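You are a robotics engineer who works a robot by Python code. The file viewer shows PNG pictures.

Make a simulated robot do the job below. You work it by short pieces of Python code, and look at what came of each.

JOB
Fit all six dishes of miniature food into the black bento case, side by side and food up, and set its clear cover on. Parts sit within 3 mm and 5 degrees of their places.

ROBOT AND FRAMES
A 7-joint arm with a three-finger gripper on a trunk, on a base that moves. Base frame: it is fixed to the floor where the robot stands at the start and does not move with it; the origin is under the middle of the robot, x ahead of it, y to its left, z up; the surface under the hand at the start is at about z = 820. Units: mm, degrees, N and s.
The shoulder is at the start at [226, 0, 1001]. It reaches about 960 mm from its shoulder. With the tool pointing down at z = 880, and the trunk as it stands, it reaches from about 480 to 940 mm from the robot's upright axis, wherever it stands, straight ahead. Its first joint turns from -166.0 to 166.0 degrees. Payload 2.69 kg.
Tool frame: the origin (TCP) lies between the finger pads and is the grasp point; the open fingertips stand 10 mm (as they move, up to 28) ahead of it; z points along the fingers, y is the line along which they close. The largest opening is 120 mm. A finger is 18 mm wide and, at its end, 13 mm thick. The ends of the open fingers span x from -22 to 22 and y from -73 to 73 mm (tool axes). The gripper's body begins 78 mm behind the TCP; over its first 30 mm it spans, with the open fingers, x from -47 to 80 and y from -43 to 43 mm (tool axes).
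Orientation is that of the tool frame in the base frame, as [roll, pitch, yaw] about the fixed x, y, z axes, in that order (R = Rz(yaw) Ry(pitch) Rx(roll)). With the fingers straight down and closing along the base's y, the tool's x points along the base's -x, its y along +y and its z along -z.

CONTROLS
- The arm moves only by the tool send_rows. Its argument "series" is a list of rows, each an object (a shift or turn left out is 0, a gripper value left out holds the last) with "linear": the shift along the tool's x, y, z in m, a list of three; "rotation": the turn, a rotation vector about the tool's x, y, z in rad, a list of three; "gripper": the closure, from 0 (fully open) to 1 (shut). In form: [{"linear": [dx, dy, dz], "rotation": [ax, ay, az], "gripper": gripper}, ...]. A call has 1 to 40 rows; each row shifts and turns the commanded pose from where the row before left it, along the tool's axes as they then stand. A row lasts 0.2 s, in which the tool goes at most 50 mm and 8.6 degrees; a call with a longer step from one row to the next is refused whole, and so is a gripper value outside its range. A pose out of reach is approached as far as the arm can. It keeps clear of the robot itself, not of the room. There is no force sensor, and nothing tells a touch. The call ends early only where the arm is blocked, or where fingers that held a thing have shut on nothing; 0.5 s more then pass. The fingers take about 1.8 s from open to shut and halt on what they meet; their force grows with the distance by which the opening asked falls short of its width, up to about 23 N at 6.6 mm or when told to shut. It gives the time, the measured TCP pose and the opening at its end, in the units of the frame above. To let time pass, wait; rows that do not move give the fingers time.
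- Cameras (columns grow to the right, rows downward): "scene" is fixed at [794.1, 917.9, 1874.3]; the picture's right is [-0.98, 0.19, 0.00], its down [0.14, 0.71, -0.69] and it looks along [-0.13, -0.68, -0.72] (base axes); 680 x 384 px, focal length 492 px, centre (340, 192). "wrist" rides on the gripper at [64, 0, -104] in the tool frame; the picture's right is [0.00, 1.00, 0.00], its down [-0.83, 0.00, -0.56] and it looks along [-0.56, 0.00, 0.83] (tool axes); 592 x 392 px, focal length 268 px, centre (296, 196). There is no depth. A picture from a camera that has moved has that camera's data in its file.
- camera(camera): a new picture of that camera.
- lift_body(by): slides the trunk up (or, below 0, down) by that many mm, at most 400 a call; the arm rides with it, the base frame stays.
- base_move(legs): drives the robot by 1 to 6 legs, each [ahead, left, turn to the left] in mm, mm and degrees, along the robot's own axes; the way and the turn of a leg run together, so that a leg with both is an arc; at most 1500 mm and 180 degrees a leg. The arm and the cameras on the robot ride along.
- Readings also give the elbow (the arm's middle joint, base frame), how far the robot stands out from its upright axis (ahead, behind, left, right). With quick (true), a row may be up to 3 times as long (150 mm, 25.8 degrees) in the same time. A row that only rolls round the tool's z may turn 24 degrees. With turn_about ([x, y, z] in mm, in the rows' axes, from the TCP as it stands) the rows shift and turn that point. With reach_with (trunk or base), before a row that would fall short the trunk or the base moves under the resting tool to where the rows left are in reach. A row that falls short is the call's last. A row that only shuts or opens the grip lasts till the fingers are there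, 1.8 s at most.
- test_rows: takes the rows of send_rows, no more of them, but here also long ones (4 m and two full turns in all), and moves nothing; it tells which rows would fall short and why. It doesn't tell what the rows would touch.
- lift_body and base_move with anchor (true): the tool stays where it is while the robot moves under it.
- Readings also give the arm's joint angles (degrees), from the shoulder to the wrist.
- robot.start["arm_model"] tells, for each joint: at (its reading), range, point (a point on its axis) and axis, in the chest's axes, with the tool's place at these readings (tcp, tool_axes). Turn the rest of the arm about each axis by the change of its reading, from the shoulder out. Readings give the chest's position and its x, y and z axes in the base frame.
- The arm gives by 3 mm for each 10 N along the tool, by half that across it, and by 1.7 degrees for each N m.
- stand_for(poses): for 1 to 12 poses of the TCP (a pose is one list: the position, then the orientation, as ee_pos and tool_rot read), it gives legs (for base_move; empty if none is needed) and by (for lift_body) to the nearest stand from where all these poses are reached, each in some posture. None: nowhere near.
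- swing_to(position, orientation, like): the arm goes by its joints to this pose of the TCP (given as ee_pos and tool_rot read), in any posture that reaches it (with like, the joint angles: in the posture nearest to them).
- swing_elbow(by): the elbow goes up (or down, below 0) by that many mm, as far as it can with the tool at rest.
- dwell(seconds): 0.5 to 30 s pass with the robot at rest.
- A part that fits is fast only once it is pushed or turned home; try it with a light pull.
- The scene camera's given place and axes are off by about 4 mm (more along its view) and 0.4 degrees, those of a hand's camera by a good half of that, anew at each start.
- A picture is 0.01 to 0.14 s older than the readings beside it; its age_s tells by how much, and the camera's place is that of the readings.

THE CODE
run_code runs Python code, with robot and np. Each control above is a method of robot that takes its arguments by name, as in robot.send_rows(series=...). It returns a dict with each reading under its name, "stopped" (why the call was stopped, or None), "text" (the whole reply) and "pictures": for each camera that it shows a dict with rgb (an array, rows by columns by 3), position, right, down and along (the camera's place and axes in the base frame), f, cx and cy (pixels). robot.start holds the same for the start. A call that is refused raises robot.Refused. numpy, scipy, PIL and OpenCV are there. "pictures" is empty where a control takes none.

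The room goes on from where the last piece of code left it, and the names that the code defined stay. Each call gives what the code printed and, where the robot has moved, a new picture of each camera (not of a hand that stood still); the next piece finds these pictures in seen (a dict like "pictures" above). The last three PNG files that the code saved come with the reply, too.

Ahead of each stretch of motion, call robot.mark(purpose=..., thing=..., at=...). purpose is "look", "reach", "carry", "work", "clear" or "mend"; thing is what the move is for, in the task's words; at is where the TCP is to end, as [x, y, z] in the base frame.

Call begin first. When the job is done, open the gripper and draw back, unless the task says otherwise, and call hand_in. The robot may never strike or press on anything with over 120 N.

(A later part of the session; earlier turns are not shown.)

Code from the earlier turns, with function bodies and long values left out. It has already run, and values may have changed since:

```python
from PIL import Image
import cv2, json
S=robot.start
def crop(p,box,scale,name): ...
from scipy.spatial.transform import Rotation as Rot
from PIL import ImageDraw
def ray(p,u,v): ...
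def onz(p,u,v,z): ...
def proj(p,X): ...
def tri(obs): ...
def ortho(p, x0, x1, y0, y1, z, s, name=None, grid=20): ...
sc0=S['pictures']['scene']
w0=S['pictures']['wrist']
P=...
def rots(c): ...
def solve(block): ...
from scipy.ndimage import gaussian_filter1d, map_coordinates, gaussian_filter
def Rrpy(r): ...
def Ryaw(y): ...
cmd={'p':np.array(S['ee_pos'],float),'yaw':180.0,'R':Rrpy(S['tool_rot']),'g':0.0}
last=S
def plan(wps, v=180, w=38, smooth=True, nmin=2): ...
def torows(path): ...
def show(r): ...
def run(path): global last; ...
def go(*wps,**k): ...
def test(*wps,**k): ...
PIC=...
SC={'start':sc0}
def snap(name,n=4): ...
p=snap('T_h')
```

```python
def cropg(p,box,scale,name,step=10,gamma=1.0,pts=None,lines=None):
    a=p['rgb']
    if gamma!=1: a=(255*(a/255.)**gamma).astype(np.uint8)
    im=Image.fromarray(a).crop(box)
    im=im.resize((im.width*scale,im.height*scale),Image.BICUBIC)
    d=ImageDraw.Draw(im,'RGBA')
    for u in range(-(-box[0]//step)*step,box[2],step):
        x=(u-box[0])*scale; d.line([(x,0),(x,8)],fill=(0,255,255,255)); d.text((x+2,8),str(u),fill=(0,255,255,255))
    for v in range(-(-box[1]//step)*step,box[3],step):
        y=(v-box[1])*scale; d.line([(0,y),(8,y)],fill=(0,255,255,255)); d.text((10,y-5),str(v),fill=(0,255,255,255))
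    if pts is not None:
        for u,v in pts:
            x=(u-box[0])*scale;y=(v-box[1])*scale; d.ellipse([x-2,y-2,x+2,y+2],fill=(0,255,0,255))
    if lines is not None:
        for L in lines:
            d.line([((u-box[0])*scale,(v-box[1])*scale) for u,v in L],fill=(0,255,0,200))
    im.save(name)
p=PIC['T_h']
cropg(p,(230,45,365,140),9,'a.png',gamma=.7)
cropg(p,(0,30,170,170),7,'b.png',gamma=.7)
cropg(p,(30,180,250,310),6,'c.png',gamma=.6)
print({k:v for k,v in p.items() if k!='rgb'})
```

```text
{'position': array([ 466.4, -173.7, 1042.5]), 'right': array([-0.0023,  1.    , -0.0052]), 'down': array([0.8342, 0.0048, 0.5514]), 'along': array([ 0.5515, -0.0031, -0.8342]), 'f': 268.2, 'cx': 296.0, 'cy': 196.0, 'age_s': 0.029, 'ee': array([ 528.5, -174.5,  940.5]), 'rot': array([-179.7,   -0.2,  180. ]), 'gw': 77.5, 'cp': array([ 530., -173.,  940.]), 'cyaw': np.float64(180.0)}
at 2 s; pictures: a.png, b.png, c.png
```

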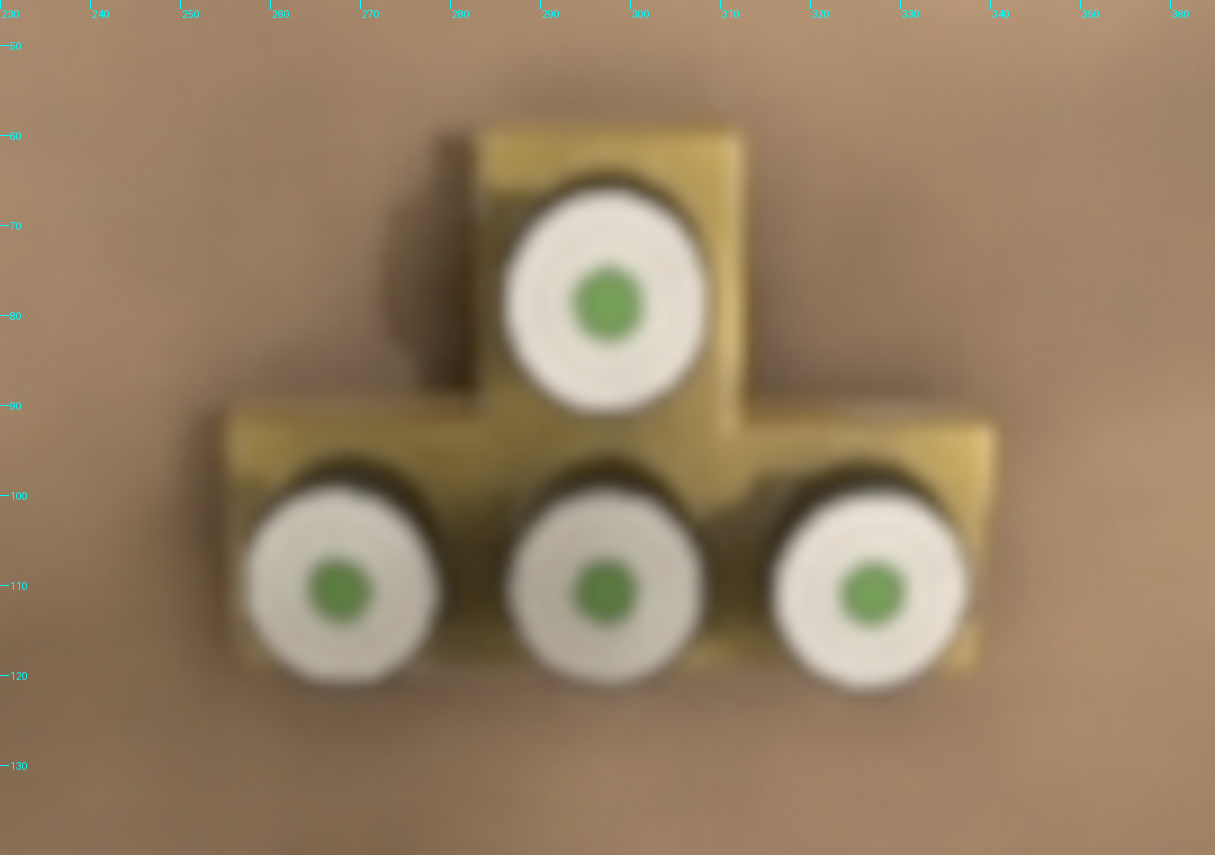

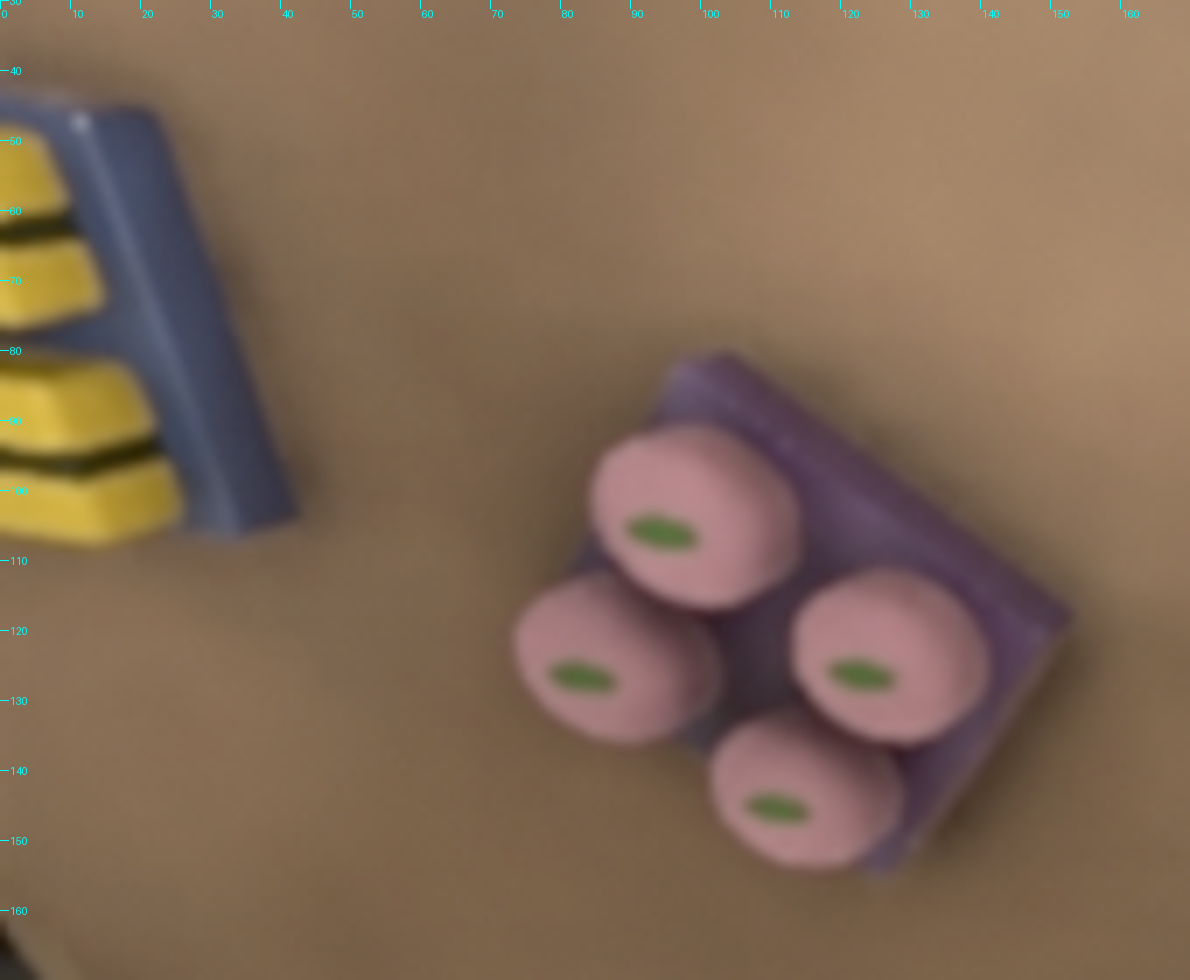

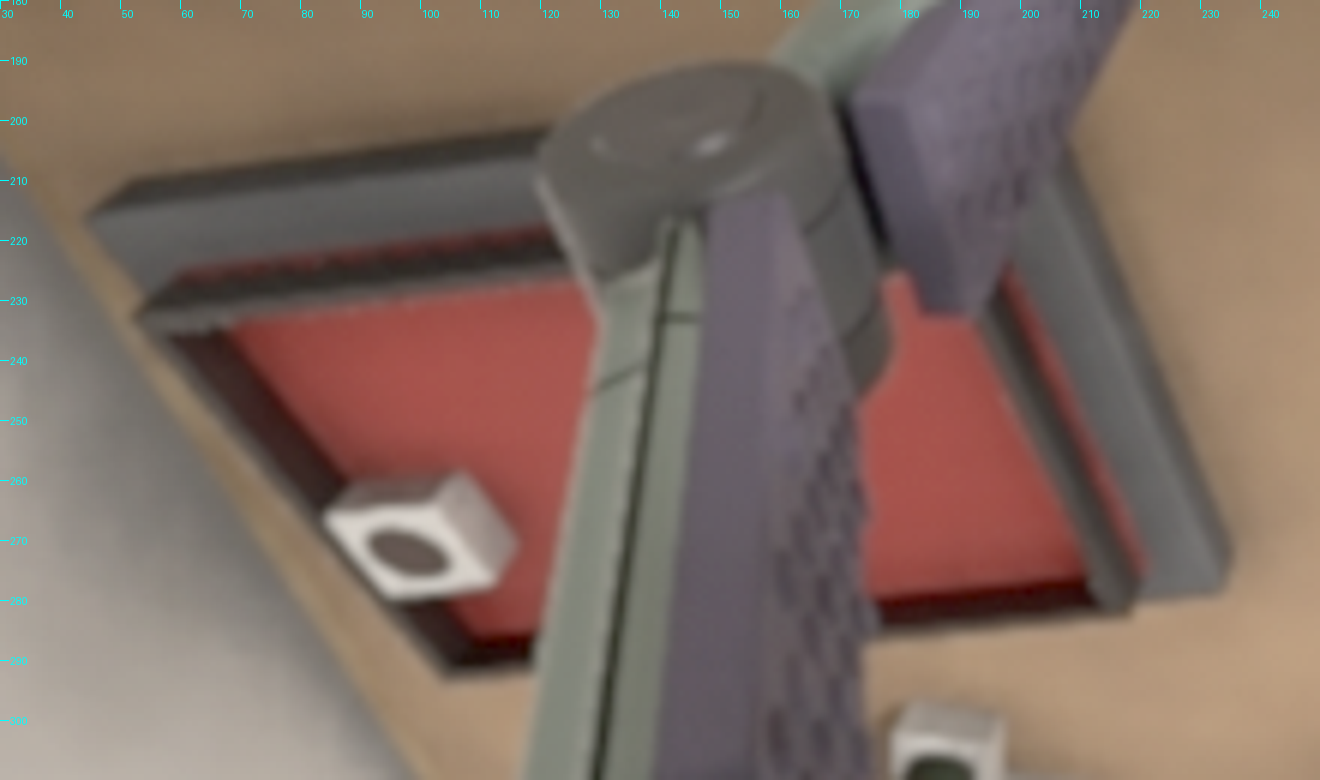

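```python
def blob(p,uv,r,fn):
    a=p['rgb'].astype(float);u,v=uv
    for it in range(4):
        u0,v0=int(u-r),int(v-r);w=fn(a[v0:v0+2*r+1,u0:u0+2*r+1])
        w=np.clip(w-(w.max()+np.median(w))/2*0.8,0,None)
        V,U=np.mgrid[v0:v0+2*r+1,u0:u0+2*r+1]
        u,v=(w*(U+.5)).sum()/w.sum(),(w*(V+.5)).sum()/w.sum()
    return np.array([u,v])
green=lambda a:a[...,1]-a[...,0]
p=PIC['T_h'];q=PIC['start']
for uv in [(297.5,78.5),(267.7,110.5),(297.2,110.7),(326.8,111),(94.5,106),(123,126.5),(83,126.7),(111,145.5)]:
    a=blob(p,uv,8,green);b=blob(q,proj(q,onz(p,*a,838)),4,lambda a:green(a)-np.median(green(a)))
    print(a,b,tri([(p,*a),(q,*b)]))
print(tri([(p,98,272),(q,179.3,236.5)]))
print('O bottom corner',tri([(p,153.5,118),(q,100+510/4,70+273/4)]))
print('V bottom corner',tri([(p,43,104),(q,100+250/4,70+246/4)]))
TC=dict(position=np.array([64.,0,-104]),right=np.array([0,1.,0]),down=np.array([-.8315,0,-.5555]),along=np.array([-.5555,0,.8315]),f=268.2,cx=296,cy=196)
def ony(c,u,v,y):
    o,d=ray(c,u,v);return o+d*(y-o[1])/d[1]
cropg(p,(160,100,440,270),4,'a.png',gamma=.7)
cropg(q,(90,100,490,300),3,'b.png',gamma=.7)
for uv in [(217.5,145.5),(222,174)]: print(ony(TC,*uv,-38.75))
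for uv in [(378.5,121),(373.5,152),(370.5,170),(366,195)]: print(ony(TC,*uv,38.75))
```

```text
[297.60580709  78.85629921] [314.96721311 119.75409836] (array([ 499.76058223, -173.87098307,  851.71318511]), [array([-0.5,  0.3]), array([ 0.3, -0.1])])
[267.82592593 110.65555556] [297.34960938 136.15625   ] (array([ 522.17126977, -195.33284704,  847.87349533]), [array([-0.6,  0.8]), array([ 0.4, -0.4])])
[297.35336049 110.76323829] [314.19214437 136.16029724] (array([ 520.48617886, -173.97333433,  852.75644079]), [array([-0.5,  0.4]), array([ 0.3, -0.2])])
[327.02318791 111.0077293 ] [331.00965251 136.44208494] (array([ 518.54052614, -153.61160337,  859.08989355]), [array([-0.1,  0.1]), array([ 0.1, -0. ])])
[ 94.64844093 106.20180061] [199.71747967 133.67479675] (array([ 521.41672726, -323.58907123,  841.80102132]), [array([-0.2,  1.2]), array([ 0.1, -0.6])])
[123.0990566  126.51415094] [213.52816901 144.93661972] (array([ 536.98605468, -308.14450986,  841.58902532]), [array([-0.2,  1.4]), array([ 0.1, -0.8])])
[ 83.13660303 126.84562212] [186.84325397 148.32936508] (array([ 542.97542882, -347.68897373,  833.20052565]), [array([-0.7,  4.5]), array([ 0.5, -2.6])])
[111.04771784 145.58713693] [201.     158.6625] (array([ 559.52682305, -331.9648635 ,  831.72606665]), [array([-0.4,  4.1]), array([ 0.3, -2.4])])
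(array([ 701.99001627, -393.59429029,  842.2978063 ]), [array([0.3, 0.7]), array([-0.2, -0.4])])
O bottom corner (array([ 536.28143277, -293.77439475,  820.74543444]), [array([-0.1,  0.7]), array([ 0.1, -0.4])])
V bottom corner (array([ 526.83568298, -383.57064278,  818.09369105]), [array([-0.2,  1.9]), array([ 0.2, -1.1])])
[ 11.18431768 -38.75        19.93141003]
[ -4.43674155 -38.75        19.17750507]
[23.31362727 38.75       20.31507273]
[ 7.80045 38.75    19.72515]
[-2.24746812 38.75       19.50654866]
[-18.0136      38.75        19.75853214]
at 2 s; pictures: a.png, b.png
```

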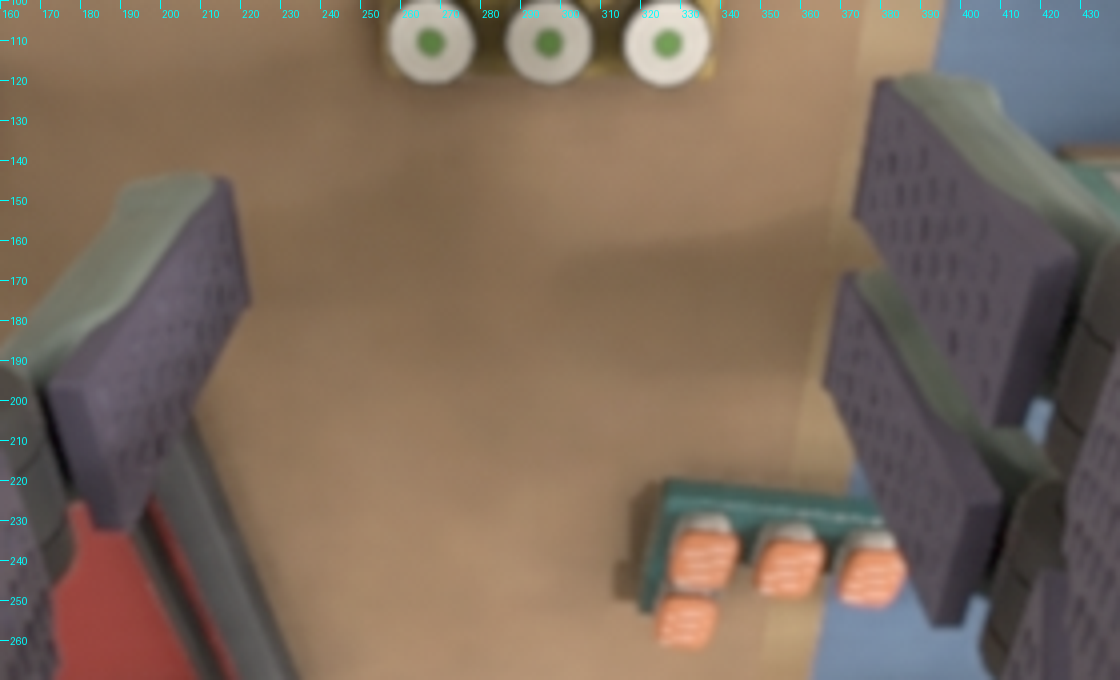

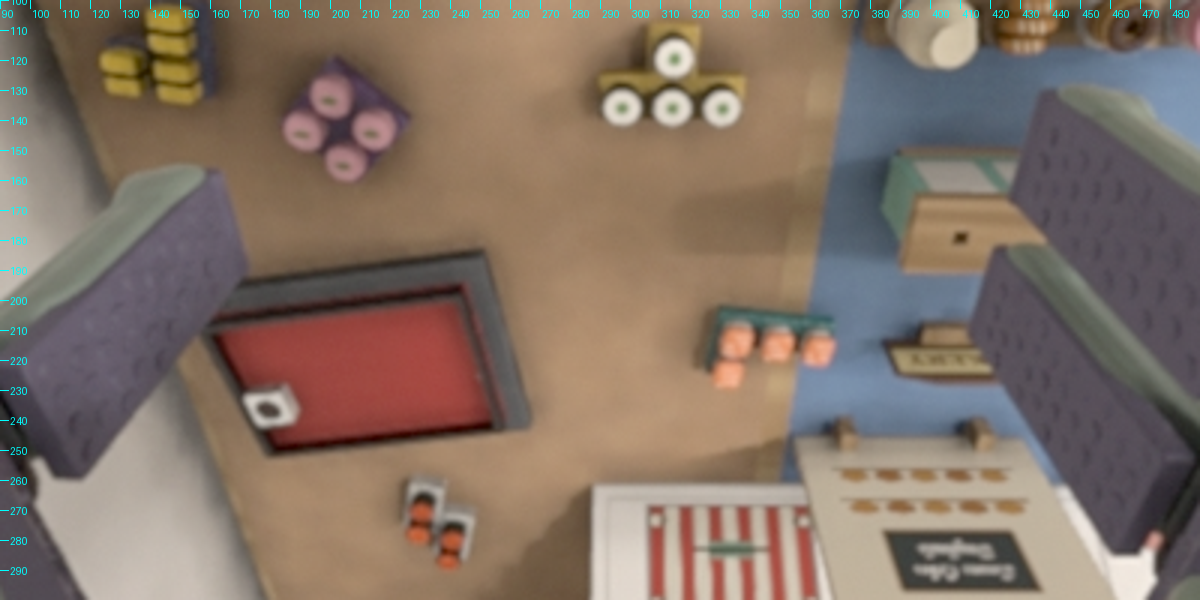

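```python
def edgepts(p,a,b,n=20,r=3.0,sig=0.7,ch=None,sign=0):
    a=np.array(a,float);b=np.array(b,float);t=(b-a)/np.linalg.norm(b-a);nr=np.array([-t[1],t[0]])
    img=p['rgb'].astype(float);out=[]
    ss=np.arange(-r-2,r+2.01,.1)
    for k in np.linspace(0,1,n):
        c=a+(b-a)*k
        pr=0
        for o in (-1,0,1):
            xy=c+ss[:,None]*nr+o*t-0.5
            pr=pr+np.stack([map_coordinates(img[...,j],[xy[:,1],xy[:,0]],order=1,mode='nearest') for j in range(3)],1)/3
        g=gaussian_filter1d(pr,sig*10,axis=0,order=1)
        m=np.linalg.norm(g,axis=1) if ch is None else (abs(g@np.array(ch)) if sign==0 else sign*(g@np.array(ch)))
        m[abs(ss)>r]=0
        i=m.argmax()
        if abs(ss[i])<r-0.15: out.append(c+ss[i]*nr)
    return np.array(out)
e=edgepts(q,(100,62),(585,62),25,3)
print(np.round(e,2).tolist())
e=edgepts(q,(40,350),(520,350),25,3)
print(np.round(e,2).tolist())
e=edgepts(q,(385,71),(588,72),12,3)
print(np.round(e,2).tolist())
```

```text
[[100.0, 61.1], [120.21, 60.8], [140.42, 60.3], [160.62, 60.5], [180.83, 60.3], [201.04, 60.2], [221.25, 60.7], [241.46, 59.8], [261.67, 59.9], [281.88, 59.9], [302.08, 59.9], [322.29, 60.0], [342.5, 60.1], [362.71, 60.4], [382.92, 60.2], [403.12, 63.4], [423.33, 63.4], [443.54, 62.8]]
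[[40.0, 349.8], [60.0, 350.1], [80.0, 349.7], [100.0, 348.9], [120.0, 349.0], [140.0, 348.7], [160.0, 351.0], [180.0, 350.9], [200.0, 351.0], [220.0, 351.1], [240.0, 348.4], [260.0, 348.5], [280.0, 348.5], [300.0, 348.7], [320.0, 348.6], [340.0, 348.7], [360.0, 348.8], [380.0, 348.9], [400.0, 348.9], [420.0, 349.2], [440.0, 352.4], [460.0, 349.9], [480.0, 349.1], [500.0, 349.8], [520.0, 350.1]]
[[385.0, 71.0], [403.46, 70.99], [421.91, 70.98], [440.37, 70.97], [458.82, 70.86], [477.27, 71.25], [495.73, 71.25], [514.18, 71.14], [532.64, 71.23], [551.09, 71.12], [569.55, 71.11], [588.0, 71.3]]
at 2 s; pictures: none, as the robot has not moved
```

```python
go((527,-173.5,882,180,.37),v=120)
p=snap('T_p'); crop(p,(0,0,592,392),2,'a.png')
Tuv={}
Tuv['T_h']=[blob(PIC['T_h'],uv,8,green) for uv in [(297.5,78.5),(267.7,110.5),(297.2,110.7),(326.8,111)]]
Tuv['T_p']=[blob(p,proj(p,onz(PIC['T_h'],*a,841)),10,green) for a in Tuv['T_h']]
for a,b in zip(Tuv['T_h'],Tuv['T_p']): print(b,tri([(PIC['T_h'],*a),(p,*b)]))
```

```text
{'stopped': None, 'time_s': 3.3, 'ee_pos': [527.7, -173.7, 882.3], 'tool_rot': [-179.7, -0.1, 180.0], 'gripper_width': 77.5, 'joint angles': [-37.0, 99.7, 74.0, 130.1, 72.1, 95.4, 84.7], 'elbow': [526.9, 186.2, 1070.7], 'chest position': [127.4, -0.6, 1001.8]}
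T_p [ 527.7 -173.7  882.3] [-1.797e+02 -1.000e-01  1.800e+02] 77.5 [ 465.4 -176.   985.6]
[299.43083293 103.75401851] (array([ 498.62464922, -174.26915312,  857.71663355]), [array([-1.1,  0.1]), array([ 1.5, -0.1])])
[259.95940704 143.34538653] (array([ 519.03672604, -194.45088184,  856.43409205]), [array([-0.8, -0.2]), array([1.1, 0.3])])
[298.97237178 143.70090677] (array([ 519.8090758 , -174.30986532,  854.37512658]), [array([-1. ,  0.1]), array([ 1.3, -0.1])])
[337.94476327 143.97345768] (array([ 521.34003649, -153.30797287,  850.22250317]), [array([-1.1,  0.4]), array([ 1.5, -0.5])])
at 3 s; pictures: scene, wrist, a.png
```

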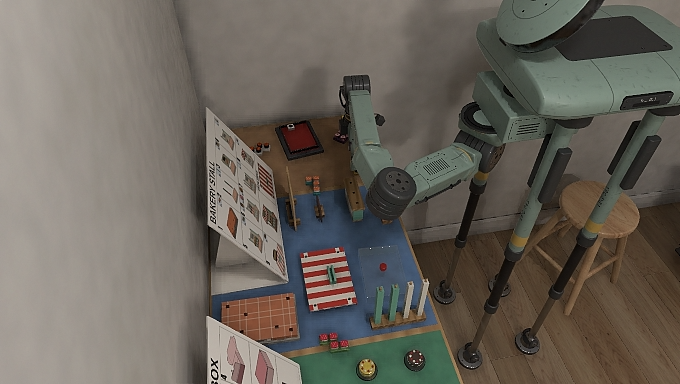

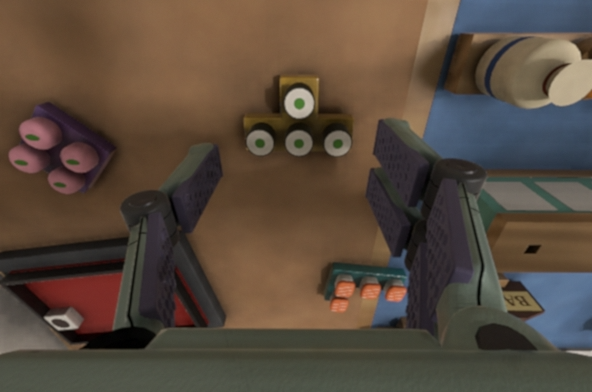

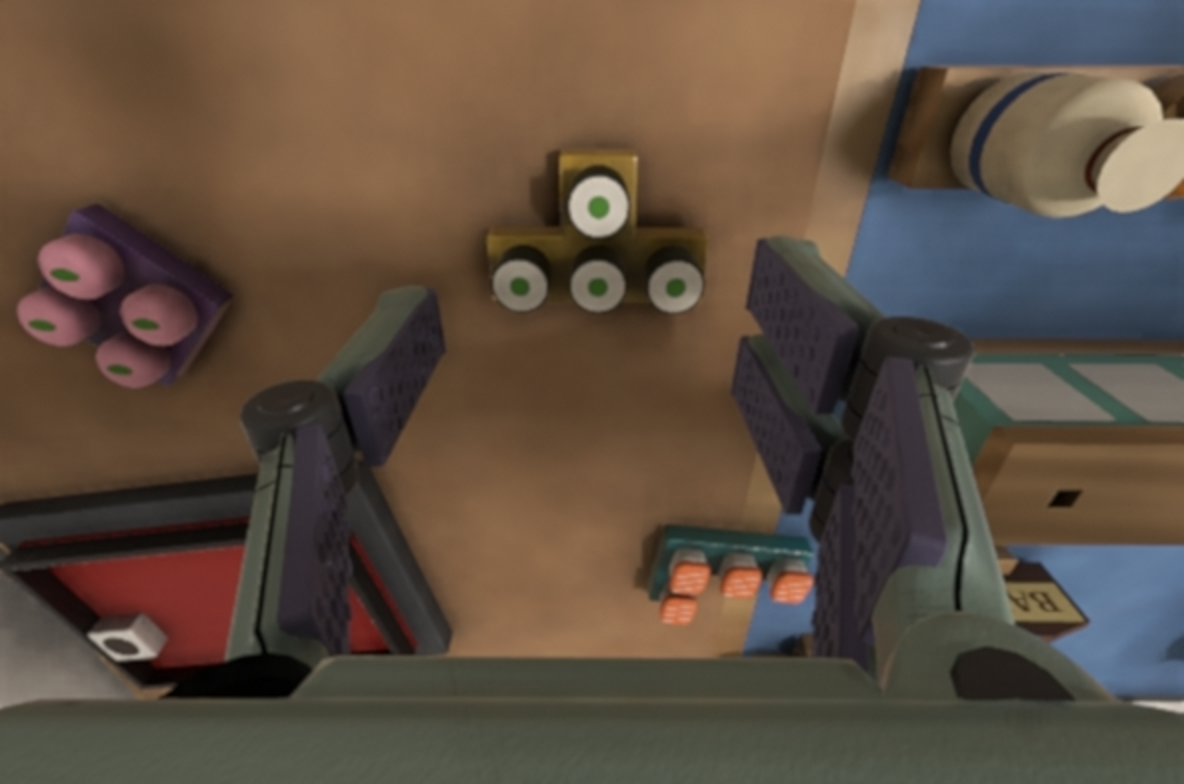

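```python
p=PIC['T_p']
cropg(p,(230,65,365,165),9,'a.png',gamma=.6)
cropg(p,(0,90,130,205),9,'b.png',gamma=.6)
cropg(p,(310,250,420,325),10,'c.png',gamma=.7)
```

```text
at 3 s; pictures: a.png, b.png, c.png
```

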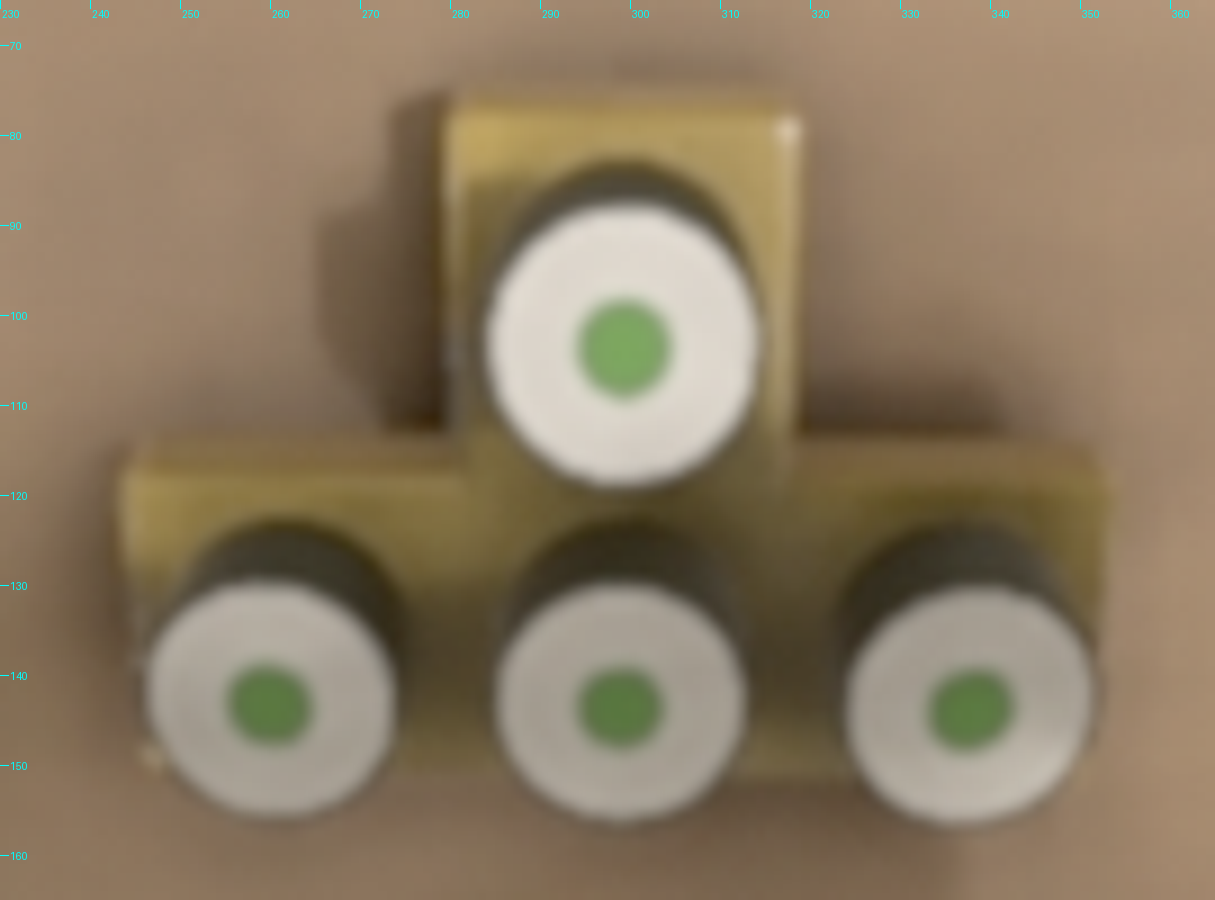

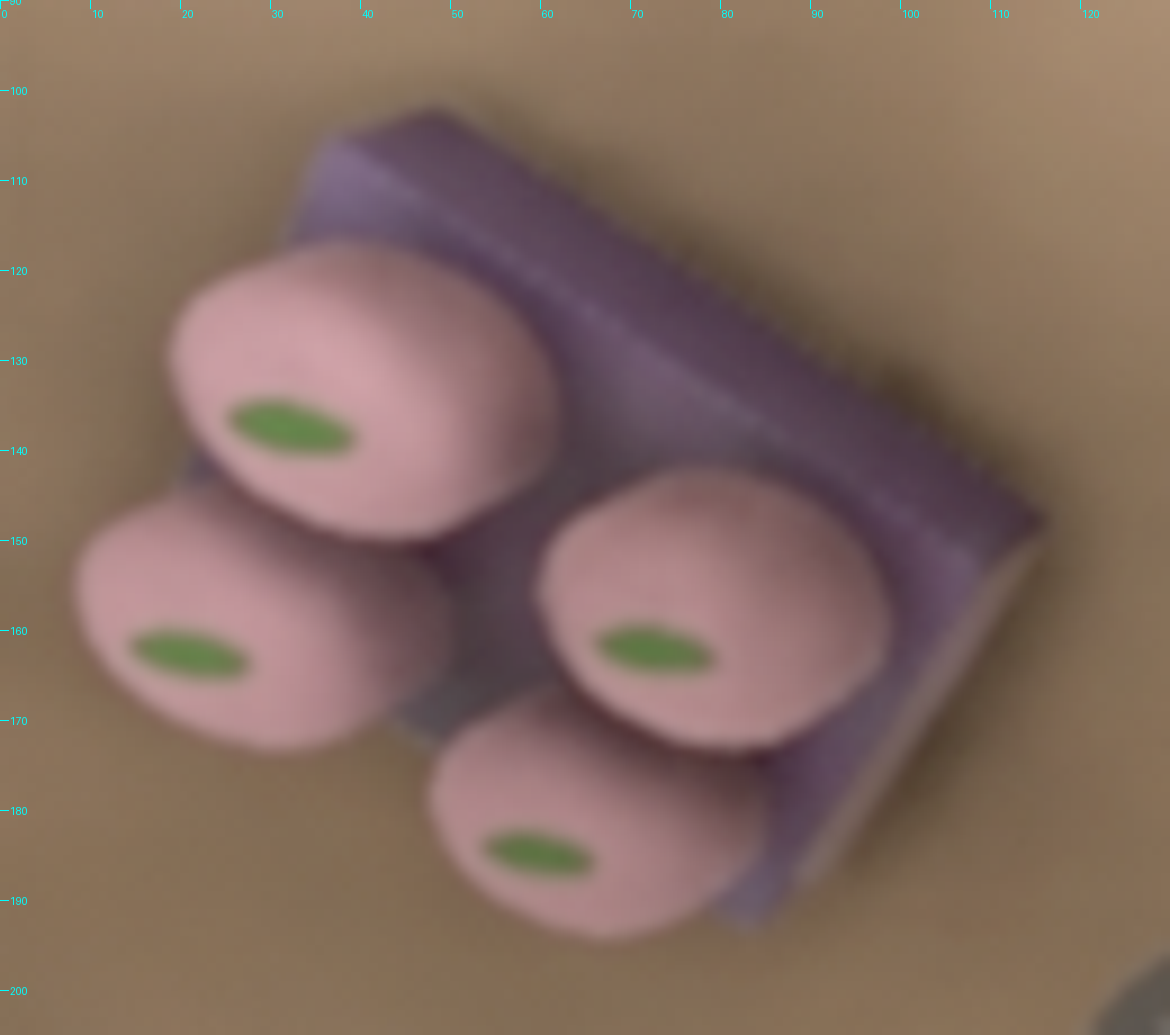

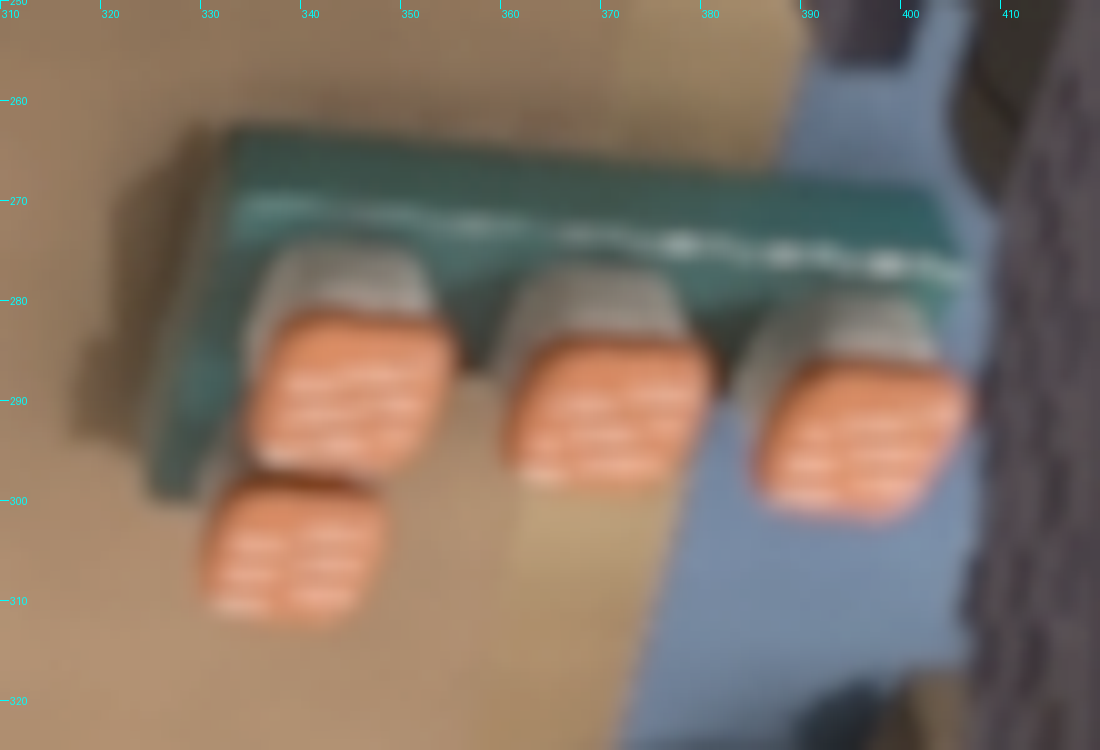

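```python
cropg(p,(0,230,140,350),8,'a.png',gamma=.5)
cropg(p,(150,130,240,245),9,'b.png',gamma=.6)
cropg(p,(350,110,450,270),7,'c.png',gamma=.6)
```

```text
at 3 s; pictures: a.png, b.png, c.png
```

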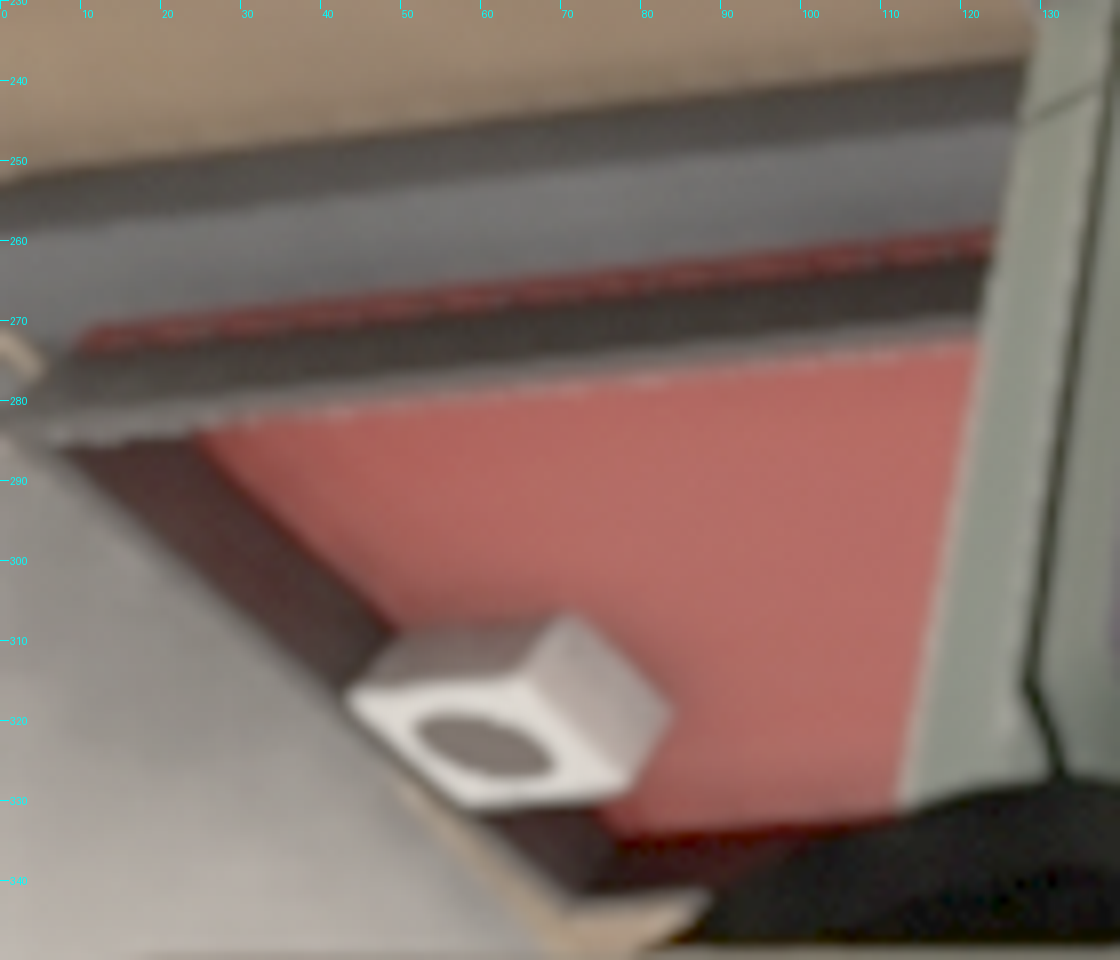

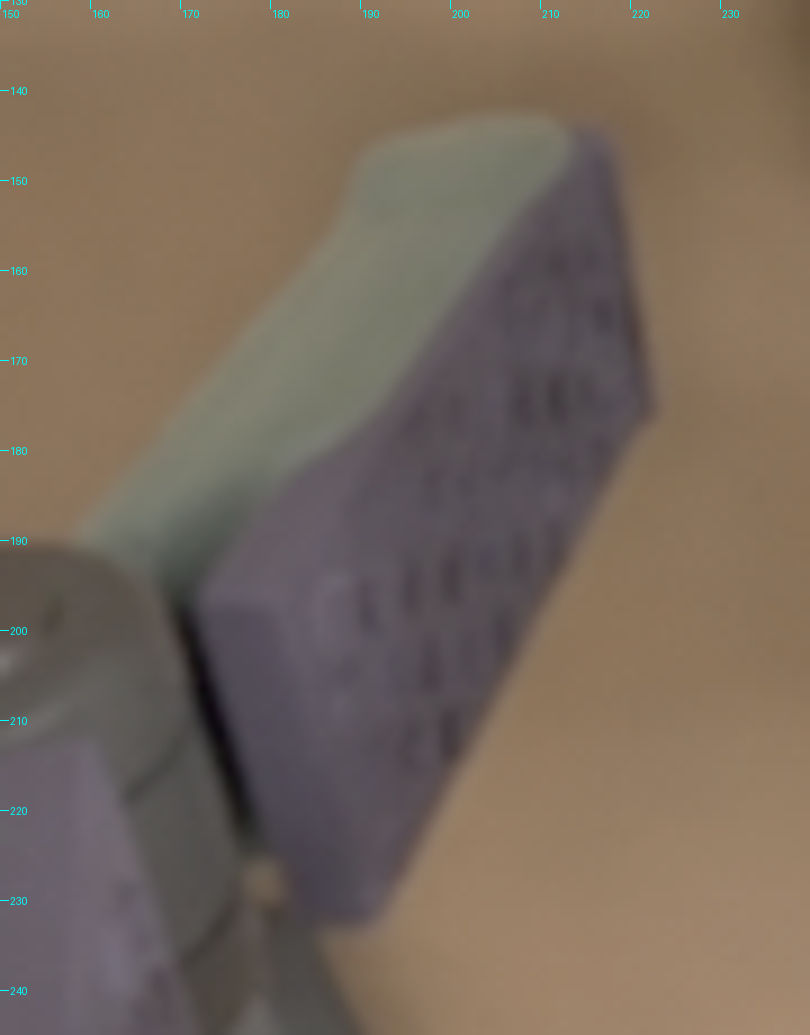

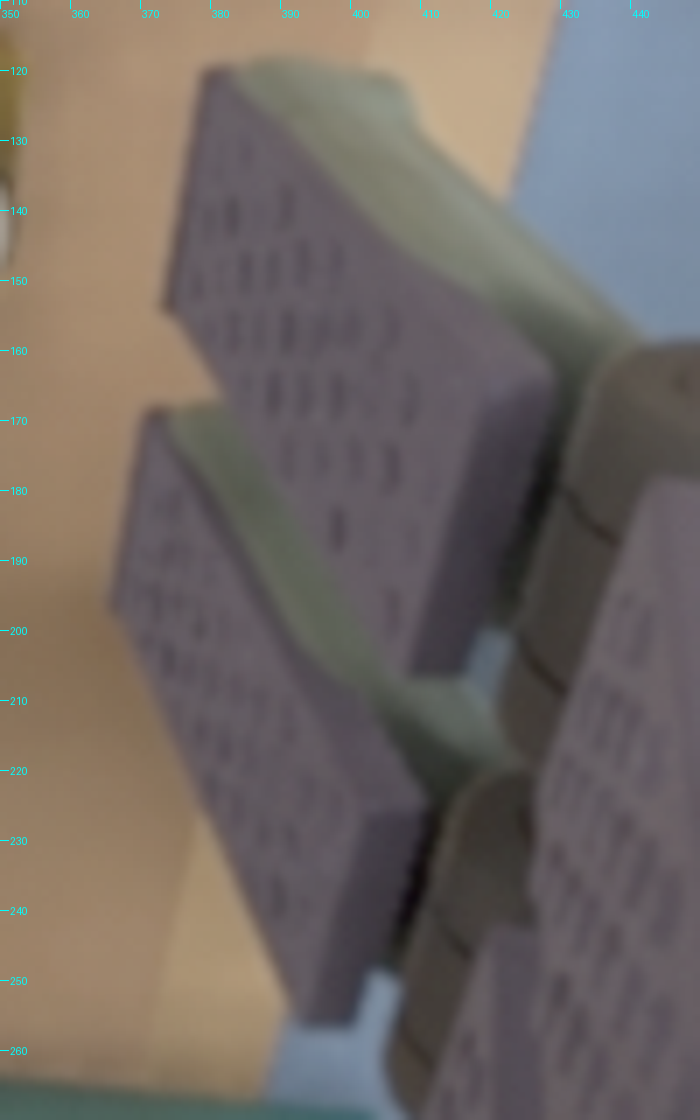

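```python
np.set_printoptions(suppress=True,precision=2,linewidth=160)
PR={};V={}
def par(n,v,s): PR[n]=(v,s);V.setdefault(n,v)
for n,v,s in [('mx',63.5,3),('my',0,3),('mz',-103.5,3),('ma',0,.35),('mb',0,.35),('mc',0,.35),('f',268.2,1.0),('k1',0,.03),('cx',296,.5),('cy',196,.5),
  ('nx',63.7,.4),('nz',-103.7,.4),('nt',33.9,.3),('zt',820,3),('pitch',22,1),('hb',9,3),('hT',21,3),('hO',21,3),('gap',.5,.5),
  ('Cx',686,10),('Cy',-340,10),('Ca',9,3),('ci',.5,1),('wt',3,2),('zw',835,5),('zf',826,5),('zs',840,5),('fl',15,5),('zfl',825,5)]: par(n,v,s)
def mountR(t):
    t=np.radians(t);return np.array([[0,1,0],[-np.cos(t),0,-np.sin(t)],[-np.sin(t),0,np.cos(t)]]).T
def rv(a): return cv2.Rodrigues(np.radians(np.array(a,float)))[0]
def addpic(n):
    for k in 'xyz': par(f'{n}.{k}',0,.8)
    for k in 'abc': par(f'{n}.{k}',0,.25)
    p=PIC[n];p['Rc']=Ryaw(p['cyaw']).as_matrix();p['Rr']=Rrpy(p['rot']).as_matrix()
    p['Rcam']=Rot.from_matrix(np.array([p['right'],p['down'],p['along']]).T).as_matrix()
def tool(n,v=None):
    v=v or V
    if n=='tool': return np.zeros(3),np.eye(3)
    p=PIC[n];return p['cp']+np.array([v[f'{n}.{k}'] for k in 'xyz']),rv([v[f'{n}.{k}'] for k in 'abc'])@p['Rc']
def cam(n,v=None):
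    v=v or V
    t,R=tool(n,v);Rc=R@rv([v['ma'],v['mb'],v['mc']])@mountR(v['nt'])
    return dict(o=t+R@np.array([v['mx'],v['my'],v['mz']]),R=Rc,f=v['f'],k1=v['k1'],cx=v['cx'],cy=v['cy'])
def pj(c,X):
    Y=(np.asarray(X,float)-c['o'])@c['R'];xy=Y[...,:2]/Y[...,2:3]
    return xy*(1+c['k1']*(xy**2).sum(-1,keepdims=True))*c['f']+np.array([c['cx'],c['cy']])
def und(c,uv):
    xd=(np.asarray(uv,float)-[c['cx'],c['cy']])/c['f'];x=xd
    for i in range(5): x=xd/(1+c['k1']*(x**2).sum(-1,keepdims=True))
    return x
def bp(c,uv,val,ax=2):
    x=und(c,uv);d=np.concatenate([x,np.ones(x.shape[:-1]+(1,))],-1)@c['R'].T
    return c['o']+d*((val-c['o'][ax])/d[...,ax])[...,None]
def R2(a): a=np.radians(a);return np.array([[np.cos(a),-np.sin(a)],[np.sin(a),np.cos(a)]])
def loc(v,n,a,b,z): xy=R2(v[n+'a'])@[a,b];return np.array([v[n+'x']+xy[0],v[n+'y']+xy[1],z])
OBS=[]
def pt(pic,fn,uv,s=.5,tag=''): OBS.append(dict(k='p',pic=pic,fn=fn,uv=np.array(uv,float),s=s,tag=tag))
def ln(pic,fn,uv,s=.7,tag=''): OBS.append(dict(k='l',pic=pic,fn=fn,uv=np.array(uv,float),s=s,tag=tag))
def ores(o,c,v):
    if o['k']=='p': return (pj(c,o['fn'](v))-o['uv']).ravel()
    Y=(np.array(o['fn'](v))-c['o'])@c['R'];l=np.cross(Y[0],Y[1]);l/=np.hypot(l[0],l[1])
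    return (und(c,o['uv'])@l[:2]+l[2])*c['f']
def lg(R): return np.degrees(np.array([R[2,1]-R[1,2],R[0,2]-R[2,0],R[1,0]-R[0,1]])/2)
SD={}
def fit(free=None,verbose=True):
    names=[n for n in PR if free is None or free(n)]
    pics=[n for n in PIC if f'{n}.x' in PR]
    def picres(n,v):
        r=[]
        if n!='tool':
            p=PIC[n];t,R=tool(n,v)
            r+=[(t-p['ee'])/.8,lg(R@p['Rr'].T)/.15,(t+R@[v['nx'],0,v['nz']]-p['position'])/.9,lg(R@mountR(v['nt'])@p['Rcam'].T)/.17]
        c=cam(n,v)
        for o in OBS:
            if o['pic']==n:
                e=ores(o,c,v)/o['s'];r.append(e/(1+(e/2.5)**2)**.25)
        return np.concatenate(r) if r else np.zeros(0)
    allp=pics+['tool']
    class Tr(dict):
        def __getitem__(s,k): s.used.add(k);return dict.__getitem__(s,k)
    dep={}
    for n in allp:
        t=Tr(V);t.used=set();picres(n,t);dep[n]=[k for k in names if k in t.used]
    ix={k:i for i,k in enumerate(names)}
    for it in range(12):
        H=np.diag([1/PR[k][1]**2 for k in names]);g=np.array([(V[k]-PR[k][0])/PR[k][1]**2 for k in names])
        for n in allp:
            if not dep[n]: continue
            r0=picres(n,V);J=[]
            for k in dep[n]:
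                h=1e-4;v=dict(V);v[k]+=h;J.append((picres(n,v)-r0)/h)
            J=np.array(J);I=[ix[k] for k in dep[n]];H[np.ix_(I,I)]+=J@J.T;g[I]+=J@r0
        dx=-np.linalg.solve(H,g)
        if it<3: dx*=.6
        for k in names: V[k]+=dx[ix[k]]
        if abs(dx).max()<3e-3: break
    sd=np.sqrt(np.diag(np.linalg.inv(H)));SD.update(zip(names,sd))
    if verbose: print(' '.join(f"{k}={V[k]:.{4 if k=='k1' else 2}f}({SD[k]:.2f})" for k in names if '.' not in k))
def report(pics=None):
    for n in pics or [n for n in PIC if f'{n}.x' in PR]+['tool']:
        c=cam(n);d={}
        for o in OBS:
            if o['pic']==n: d.setdefault(o['tag'],[]).extend(ores(o,c,V))
        print(n,np.array([V.get(f'{n}.{k}',0) for k in 'xyzabc']),{t:(round(float(np.mean(e)),2),round(float(np.std(e)),2)) for t,e in d.items()})
for n in PIC: addpic(n)
# T: origin at middle of the bar
for n,v,s in [('Tx',526,10),('Ty',-174,10),('Ta',0,5),('Ox',538,10),('Oy',-324,10),('Oa',45,5)]: par(n,v,s)
Tc=[(-1,0),(0,-1),(0,0),(0,1)]
Tuv['start']=[(314.97,119.75),(297.35,136.16),(314.19,136.16),(331.0,136.44)]
for n in Tuv:
    for c,uv in zip(Tc,Tuv[n]): pt(n,lambda v,c=c:loc(v,'T',c[0]*v['pitch'],c[1]*v['pitch'],v['zt']+v['hT']),uv,.15,'T')
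Oc=[(-.5,.5),(.5,.5),(-.5,-.5),(.5,-.5)]
Ouv={'start':[(199.7,133.6),(213.6,144.9),(190.6,145),(204.3,155.3)],'T_h':[(94.65,106.2),(123.1,126.5),(83.14,126.85),(111.05,145.6)],
     'T_p':[blob(PIC['T_p'],uv,9,green) for uv in [(32.5,137.5),(72.7,162),(21,162.7),(60,185)]]}
for n in Ouv:
    for c,uv in zip(Oc,Ouv[n]): pt(n,lambda v,c=c:loc(v,'O',c[0]*v['pitch'],c[1]*v['pitch'],v['zt']+v['hO']),uv,.35 if n=='start' else .2,'O')
def Ocor(a,b,top): return lambda v:loc(v,'O',a*(v['pitch']-v['gap']),b*(v['pitch']-v['gap']),v['zt']+top*v['hb'])
pt('T_p',Ocor(-1,1,0),(48.5,101),1,'Ob');pt('T_p',Ocor(-1,1,1),(36,104.5),1,'Ob');pt('T_p',Ocor(1,1,0),(117.5,147.5),1,'Ob');pt('T_p',Ocor(1,1,1),(109.5,152.5),1,'Ob');pt('T_p',Ocor(1,-1,1),(83.5,194.5),1,'Ob')
def Tcor(a,sa,b,sb,top): return lambda v:loc(v,'T',a*v['pitch']-sa*v['gap'],b*v['pitch']-sb*v['gap'],v['zt']+top*v['hb'])
for a in [((-1.5,-1,-.5,-1,1),(279.2,77.3)),((-1.5,-1,.5,1,1),(319.3,77.7)),((-.5,-1,-1.5,-1,1),(243.2,116.7)),((-.5,-1,1.5,1,1),(353.8,118)),((.5,1,-1.5,-1,1),(245.7,150.5)),((-.5,-1,-1.5,-1,0),(245.5,112.7))]: pt('T_p',Tcor(*a[0]),a[1],.6,'Tb')
def soy(a,b,z): return lambda v:loc(v,'C',.5*v['pitch']+a*(v['pitch']/2-v['gap']),-2.5*v['pitch']+b*(v['pitch']/2-v['gap']),v[z])
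pt('start',soy(0,0,'zs'),(179.3,236.5),.3,'soy');pt('T_h',soy(0,0,'zs'),(98,271.9),.3,'soy');pt('T_p',soy(0,0,'zs'),(60.6,322.9),.3,'soy')
for a,uv in [((-1,-1,'zs'),(42.5,316.3)),((-1,1,'zs'),(65,314.5)),((1,1,'zs'),(79.5,329.5)),((1,-1,'zs'),(58,331.3)),((-1,1,'zf'),(71,306)),((1,1,'zf'),(84.5,320))]: pt('T_p',soy(*a),uv,1,'soyc')
# case edges: side in 'N'(-x),'F'(+x),'W'(-y),'E'(+y); kind
def cedge(side,kind,t0=-1,t1=1):
    def fn(v):
        off={'in':v['ci'],'floor':v['ci'],'out':v['ci']+v['wt'],'fl':v['fl'],'flb':v['fl']}[kind]
        z=v[{'in':'zw','floor':'zf','out':'zw','fl':'zfl','flb':'zt'}[kind]]
        A=2*v['pitch']+off;B=3*v['pitch']+off
        if side in 'NF': s=-1 if side=='N' else 1;return [loc(v,'C',s*A,t*B,z) for t in (t0,t1)]
        s=-1 if side=='W' else 1;return [loc(v,'C',t*A,s*B,z) for t in (t0,t1)]
    return fn
red=(1,-.5,-.5);lum=(.33,.33,.33)
def addedge(n,side,kind,a,b,ch=red,r=2,k=6,s=.7): ln(n,cedge(side,kind),edgepts(PIC[n],a,b,k,r,ch=ch),s,side+kind)
addedge('T_p','N','in',(32,283),(115,273.6));addedge('T_p','W','floor',(28,287),(46,305));addedge('T_p','F','floor',(80,334.7),(108,332.3));addedge('T_p','N','flb',(5,252.2),(122,237.6));addedge('T_p','N','fl',(5,258.7),(120,245.4),lum)
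addedge('T_h','N','in',(75,232.7),(122,227));addedge('T_h','W','floor',(71,238),(85,257));addedge('T_h','F','floor',(179,279),(207,276.5));addedge('T_h','N','flb',(56,209),(118,201.3));addedge('T_h','E','in',(195,238),(209,271));addedge('T_h','F','out',(180,285.3),(215,282.5),lum);addedge('T_h','E','flb',(211,209),(233,265))
addedge('start','N','in',(170,211.3),(238,200.5));addedge('start','E','in',(244,205),(252.5,236));addedge('start','F','floor',(190,247),(248,240.3));addedge('start','N','flb',(180,192.8),(245,184.2));addedge('start','F','out',(185,251.5),(255,244),lum);addedge('start','E','flb',(253,189),(265,232))
# finger pads
par('pw',8.3,1);par('tz77',20,5);par('tz120',10,.4);par('po',0,.3)
def tip(x,s,w,z): return lambda v:np.array([x[0]+x[1]*v['pw'],s*(w/2+v['po']),v[z]])
for x,s,uv in [((0,1),-1,(217.8,144)),((0,-1),-1,(223,176.3)),((13,1),1,(378.8,119.7)),((13,-1),1,(373,154.2)),((-13,1),1,(370.5,168.3)),((-13,-1),1,(365.3,196.5))]: pt('tool',tip(x,s,77.5,'tz77'),uv,.6,'77')
for x,s,uv in [((0,1),-1,(163.5,156.5)),((0,-1),-1,(173,189)),((13,1),1,(436.7,129.7)),((13,-1),1,(426.3,165)),((-13,1),1,(421.5,181.7)),((-13,-1),1,(413,210))]: pt('tool',tip(x,s,119.9,'tz120'),uv,1,'120')
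fit();report()
```

```text
mx=61.03(0.48) my=0.01(0.40) mz=-101.24(0.77) ma=0.05(0.14) mb=0.26(0.17) mc=-0.10(0.14) f=268.68(0.88) k1=-0.0014(0.00) cx=296.10(0.47) cy=195.91(0.47) nx=63.46(0.34) nz=-103.47(0.34) nt=33.73(0.11) zt=818.06(1.16) pitch=21.98(0.11) hb=8.89(0.58) hT=22.37(0.63) hO=21.45(0.48) gap=0.37(0.09) Cx=681.49(1.34) Cy=-337.85(1.06) Ca=8.47(0.23) ci=0.83(0.46) wt=1.94(1.01) zw=841.83(1.28) zf=832.88(1.35) zs=842.01(1.25) fl=16.49(0.73) zfl=828.23(1.17) Tx=525.26(0.59) Ty=-173.03(0.37) Ta=-0.22(0.18) Ox=538.13(0.73) Oy=-322.88(0.81) Oa=45.93(0.23) pw=8.76(0.13) tz77=23.44(0.60) tz120=10.02(0.39) po=0.02(0.23)
start [ 0.17 -0.57  0.04 -0.01 -0.01  0.11] {'T': (-0.0, 0.06), 'O': (-0.05, 0.11), 'soy': (0.16, 0.04), 'Nin': (-0.17, 0.12), 'Ein': (0.11, 0.06), 'Ffloor': (0.31, 0.06), 'Nflb': (0.11, 0.16), 'Fout': (-0.27, 0.11), 'Eflb': (0.01, 0.1)}
T_h [-0.49 -0.56 -0.08 -0.21  0.21  0.02] {'T': (0.01, 0.06), 'O': (0.0, 0.06), 'soy': (0.14, 0.05), 'Nin': (-0.04, 0.07), 'Wfloor': (-0.08, 0.08), 'Ffloor': (0.09, 0.04), 'Nflb': (0.14, 0.13), 'Ein': (-0.06, 0.12), 'Fout': (0.15, 0.08), 'Eflb': (-0.13, 0.16)}
T_p [ 0.43 -0.97 -0.2  -0.18  0.15  0.04] {'T': (-0.02, 0.03), 'O': (0.0, 0.06), 'Ob': (0.05, 0.38), 'Tb': (0.24, 0.47), 'soy': (0.17, 0.1), 'soyc': (-0.17, 0.7), 'Nin': (0.12, 0.08), 'Wfloor': (-0.24, 0.15), 'Ffloor': (0.17, 0.12), 'Nflb': (-0.1, 0.16), 'Nfl': (0.02, 0.21)}
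tool [0 0 0 0 0 0] {'77': (0.0, 0.4), '120': (0.05, 0.53)}
at 3 s; pictures: none, as the robot has not moved
```

```python
for k,v in [('k1',0),('f',268.2),('cx',296),('cy',196),('pitch',22)]: PR[k]=(v,1e-4 if k=='k1' else 1e-2);V[k]=v
fit()
def G(w): return 1-w/120
z=V['zt']+12+26
robot.mark(purpose='reach',thing='dish of maki rolls',at=[V['Tx'],V['Ty'],z])
path=plan([(V['Tx']-.3,V['Ty']+.6,z,180+V['Ta'],cmd['g'])],v=60)
path=np.vstack([path,[*path[-1][:4],G(53)]])
run(path)
p=snap('T_g'); cropg(p,(170,70,430,260),5,'a.png',gamma=.7)
```

```text
mx=60.91(0.43) my=0.07(0.35) mz=-101.16(0.68) ma=0.08(0.11) mb=0.26(0.15) mc=-0.08(0.14) f=268.20(0.01) k1=-0.0000(0.00) cx=296.00(0.01) cy=196.00(0.01) nx=63.46(0.34) nz=-103.47(0.34) nt=33.73(0.11) zt=817.91(0.92) pitch=22.00(0.01) hb=8.90(0.58) hT=22.45(0.62) hO=21.43(0.47) gap=0.37(0.09) Cx=681.71(1.09) Cy=-338.17(0.79) Ca=8.45(0.22) ci=0.88(0.45) wt=1.95(1.00) zw=841.72(1.16) zf=832.74(1.20) zs=841.91(1.10) fl=16.56(0.70) zfl=828.11(0.97) Tx=525.21(0.52) Ty=-173.04(0.35) Ta=-0.23(0.18) Ox=538.15(0.67) Oy=-323.14(0.46) Oa=45.91(0.23) pw=8.76(0.13) tz77=23.44(0.60) tz120=10.02(0.39) po=0.04(0.23)
{'stopped': None, 'time_s': 5.2, 'ee_pos': [525.2, -173.1, 857.1], 'tool_rot': [-179.6, -0.2, 180.0], 'gripper_width': 60.7, 'joint angles': [-37.4, 98.0, 77.3, 132.0, 75.4, 93.5, 84.1], 'elbow': [531.5, 188.3, 1058.2], 'chest position': [127.4, -0.6, 1001.8]}
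T_g [ 525.2 -173.1  857.1] [-179.6   -0.2  180. ] 60.7 [ 461.4 -174.8  960.3]
at 5 s; pictures: scene, wrist, a.png
```

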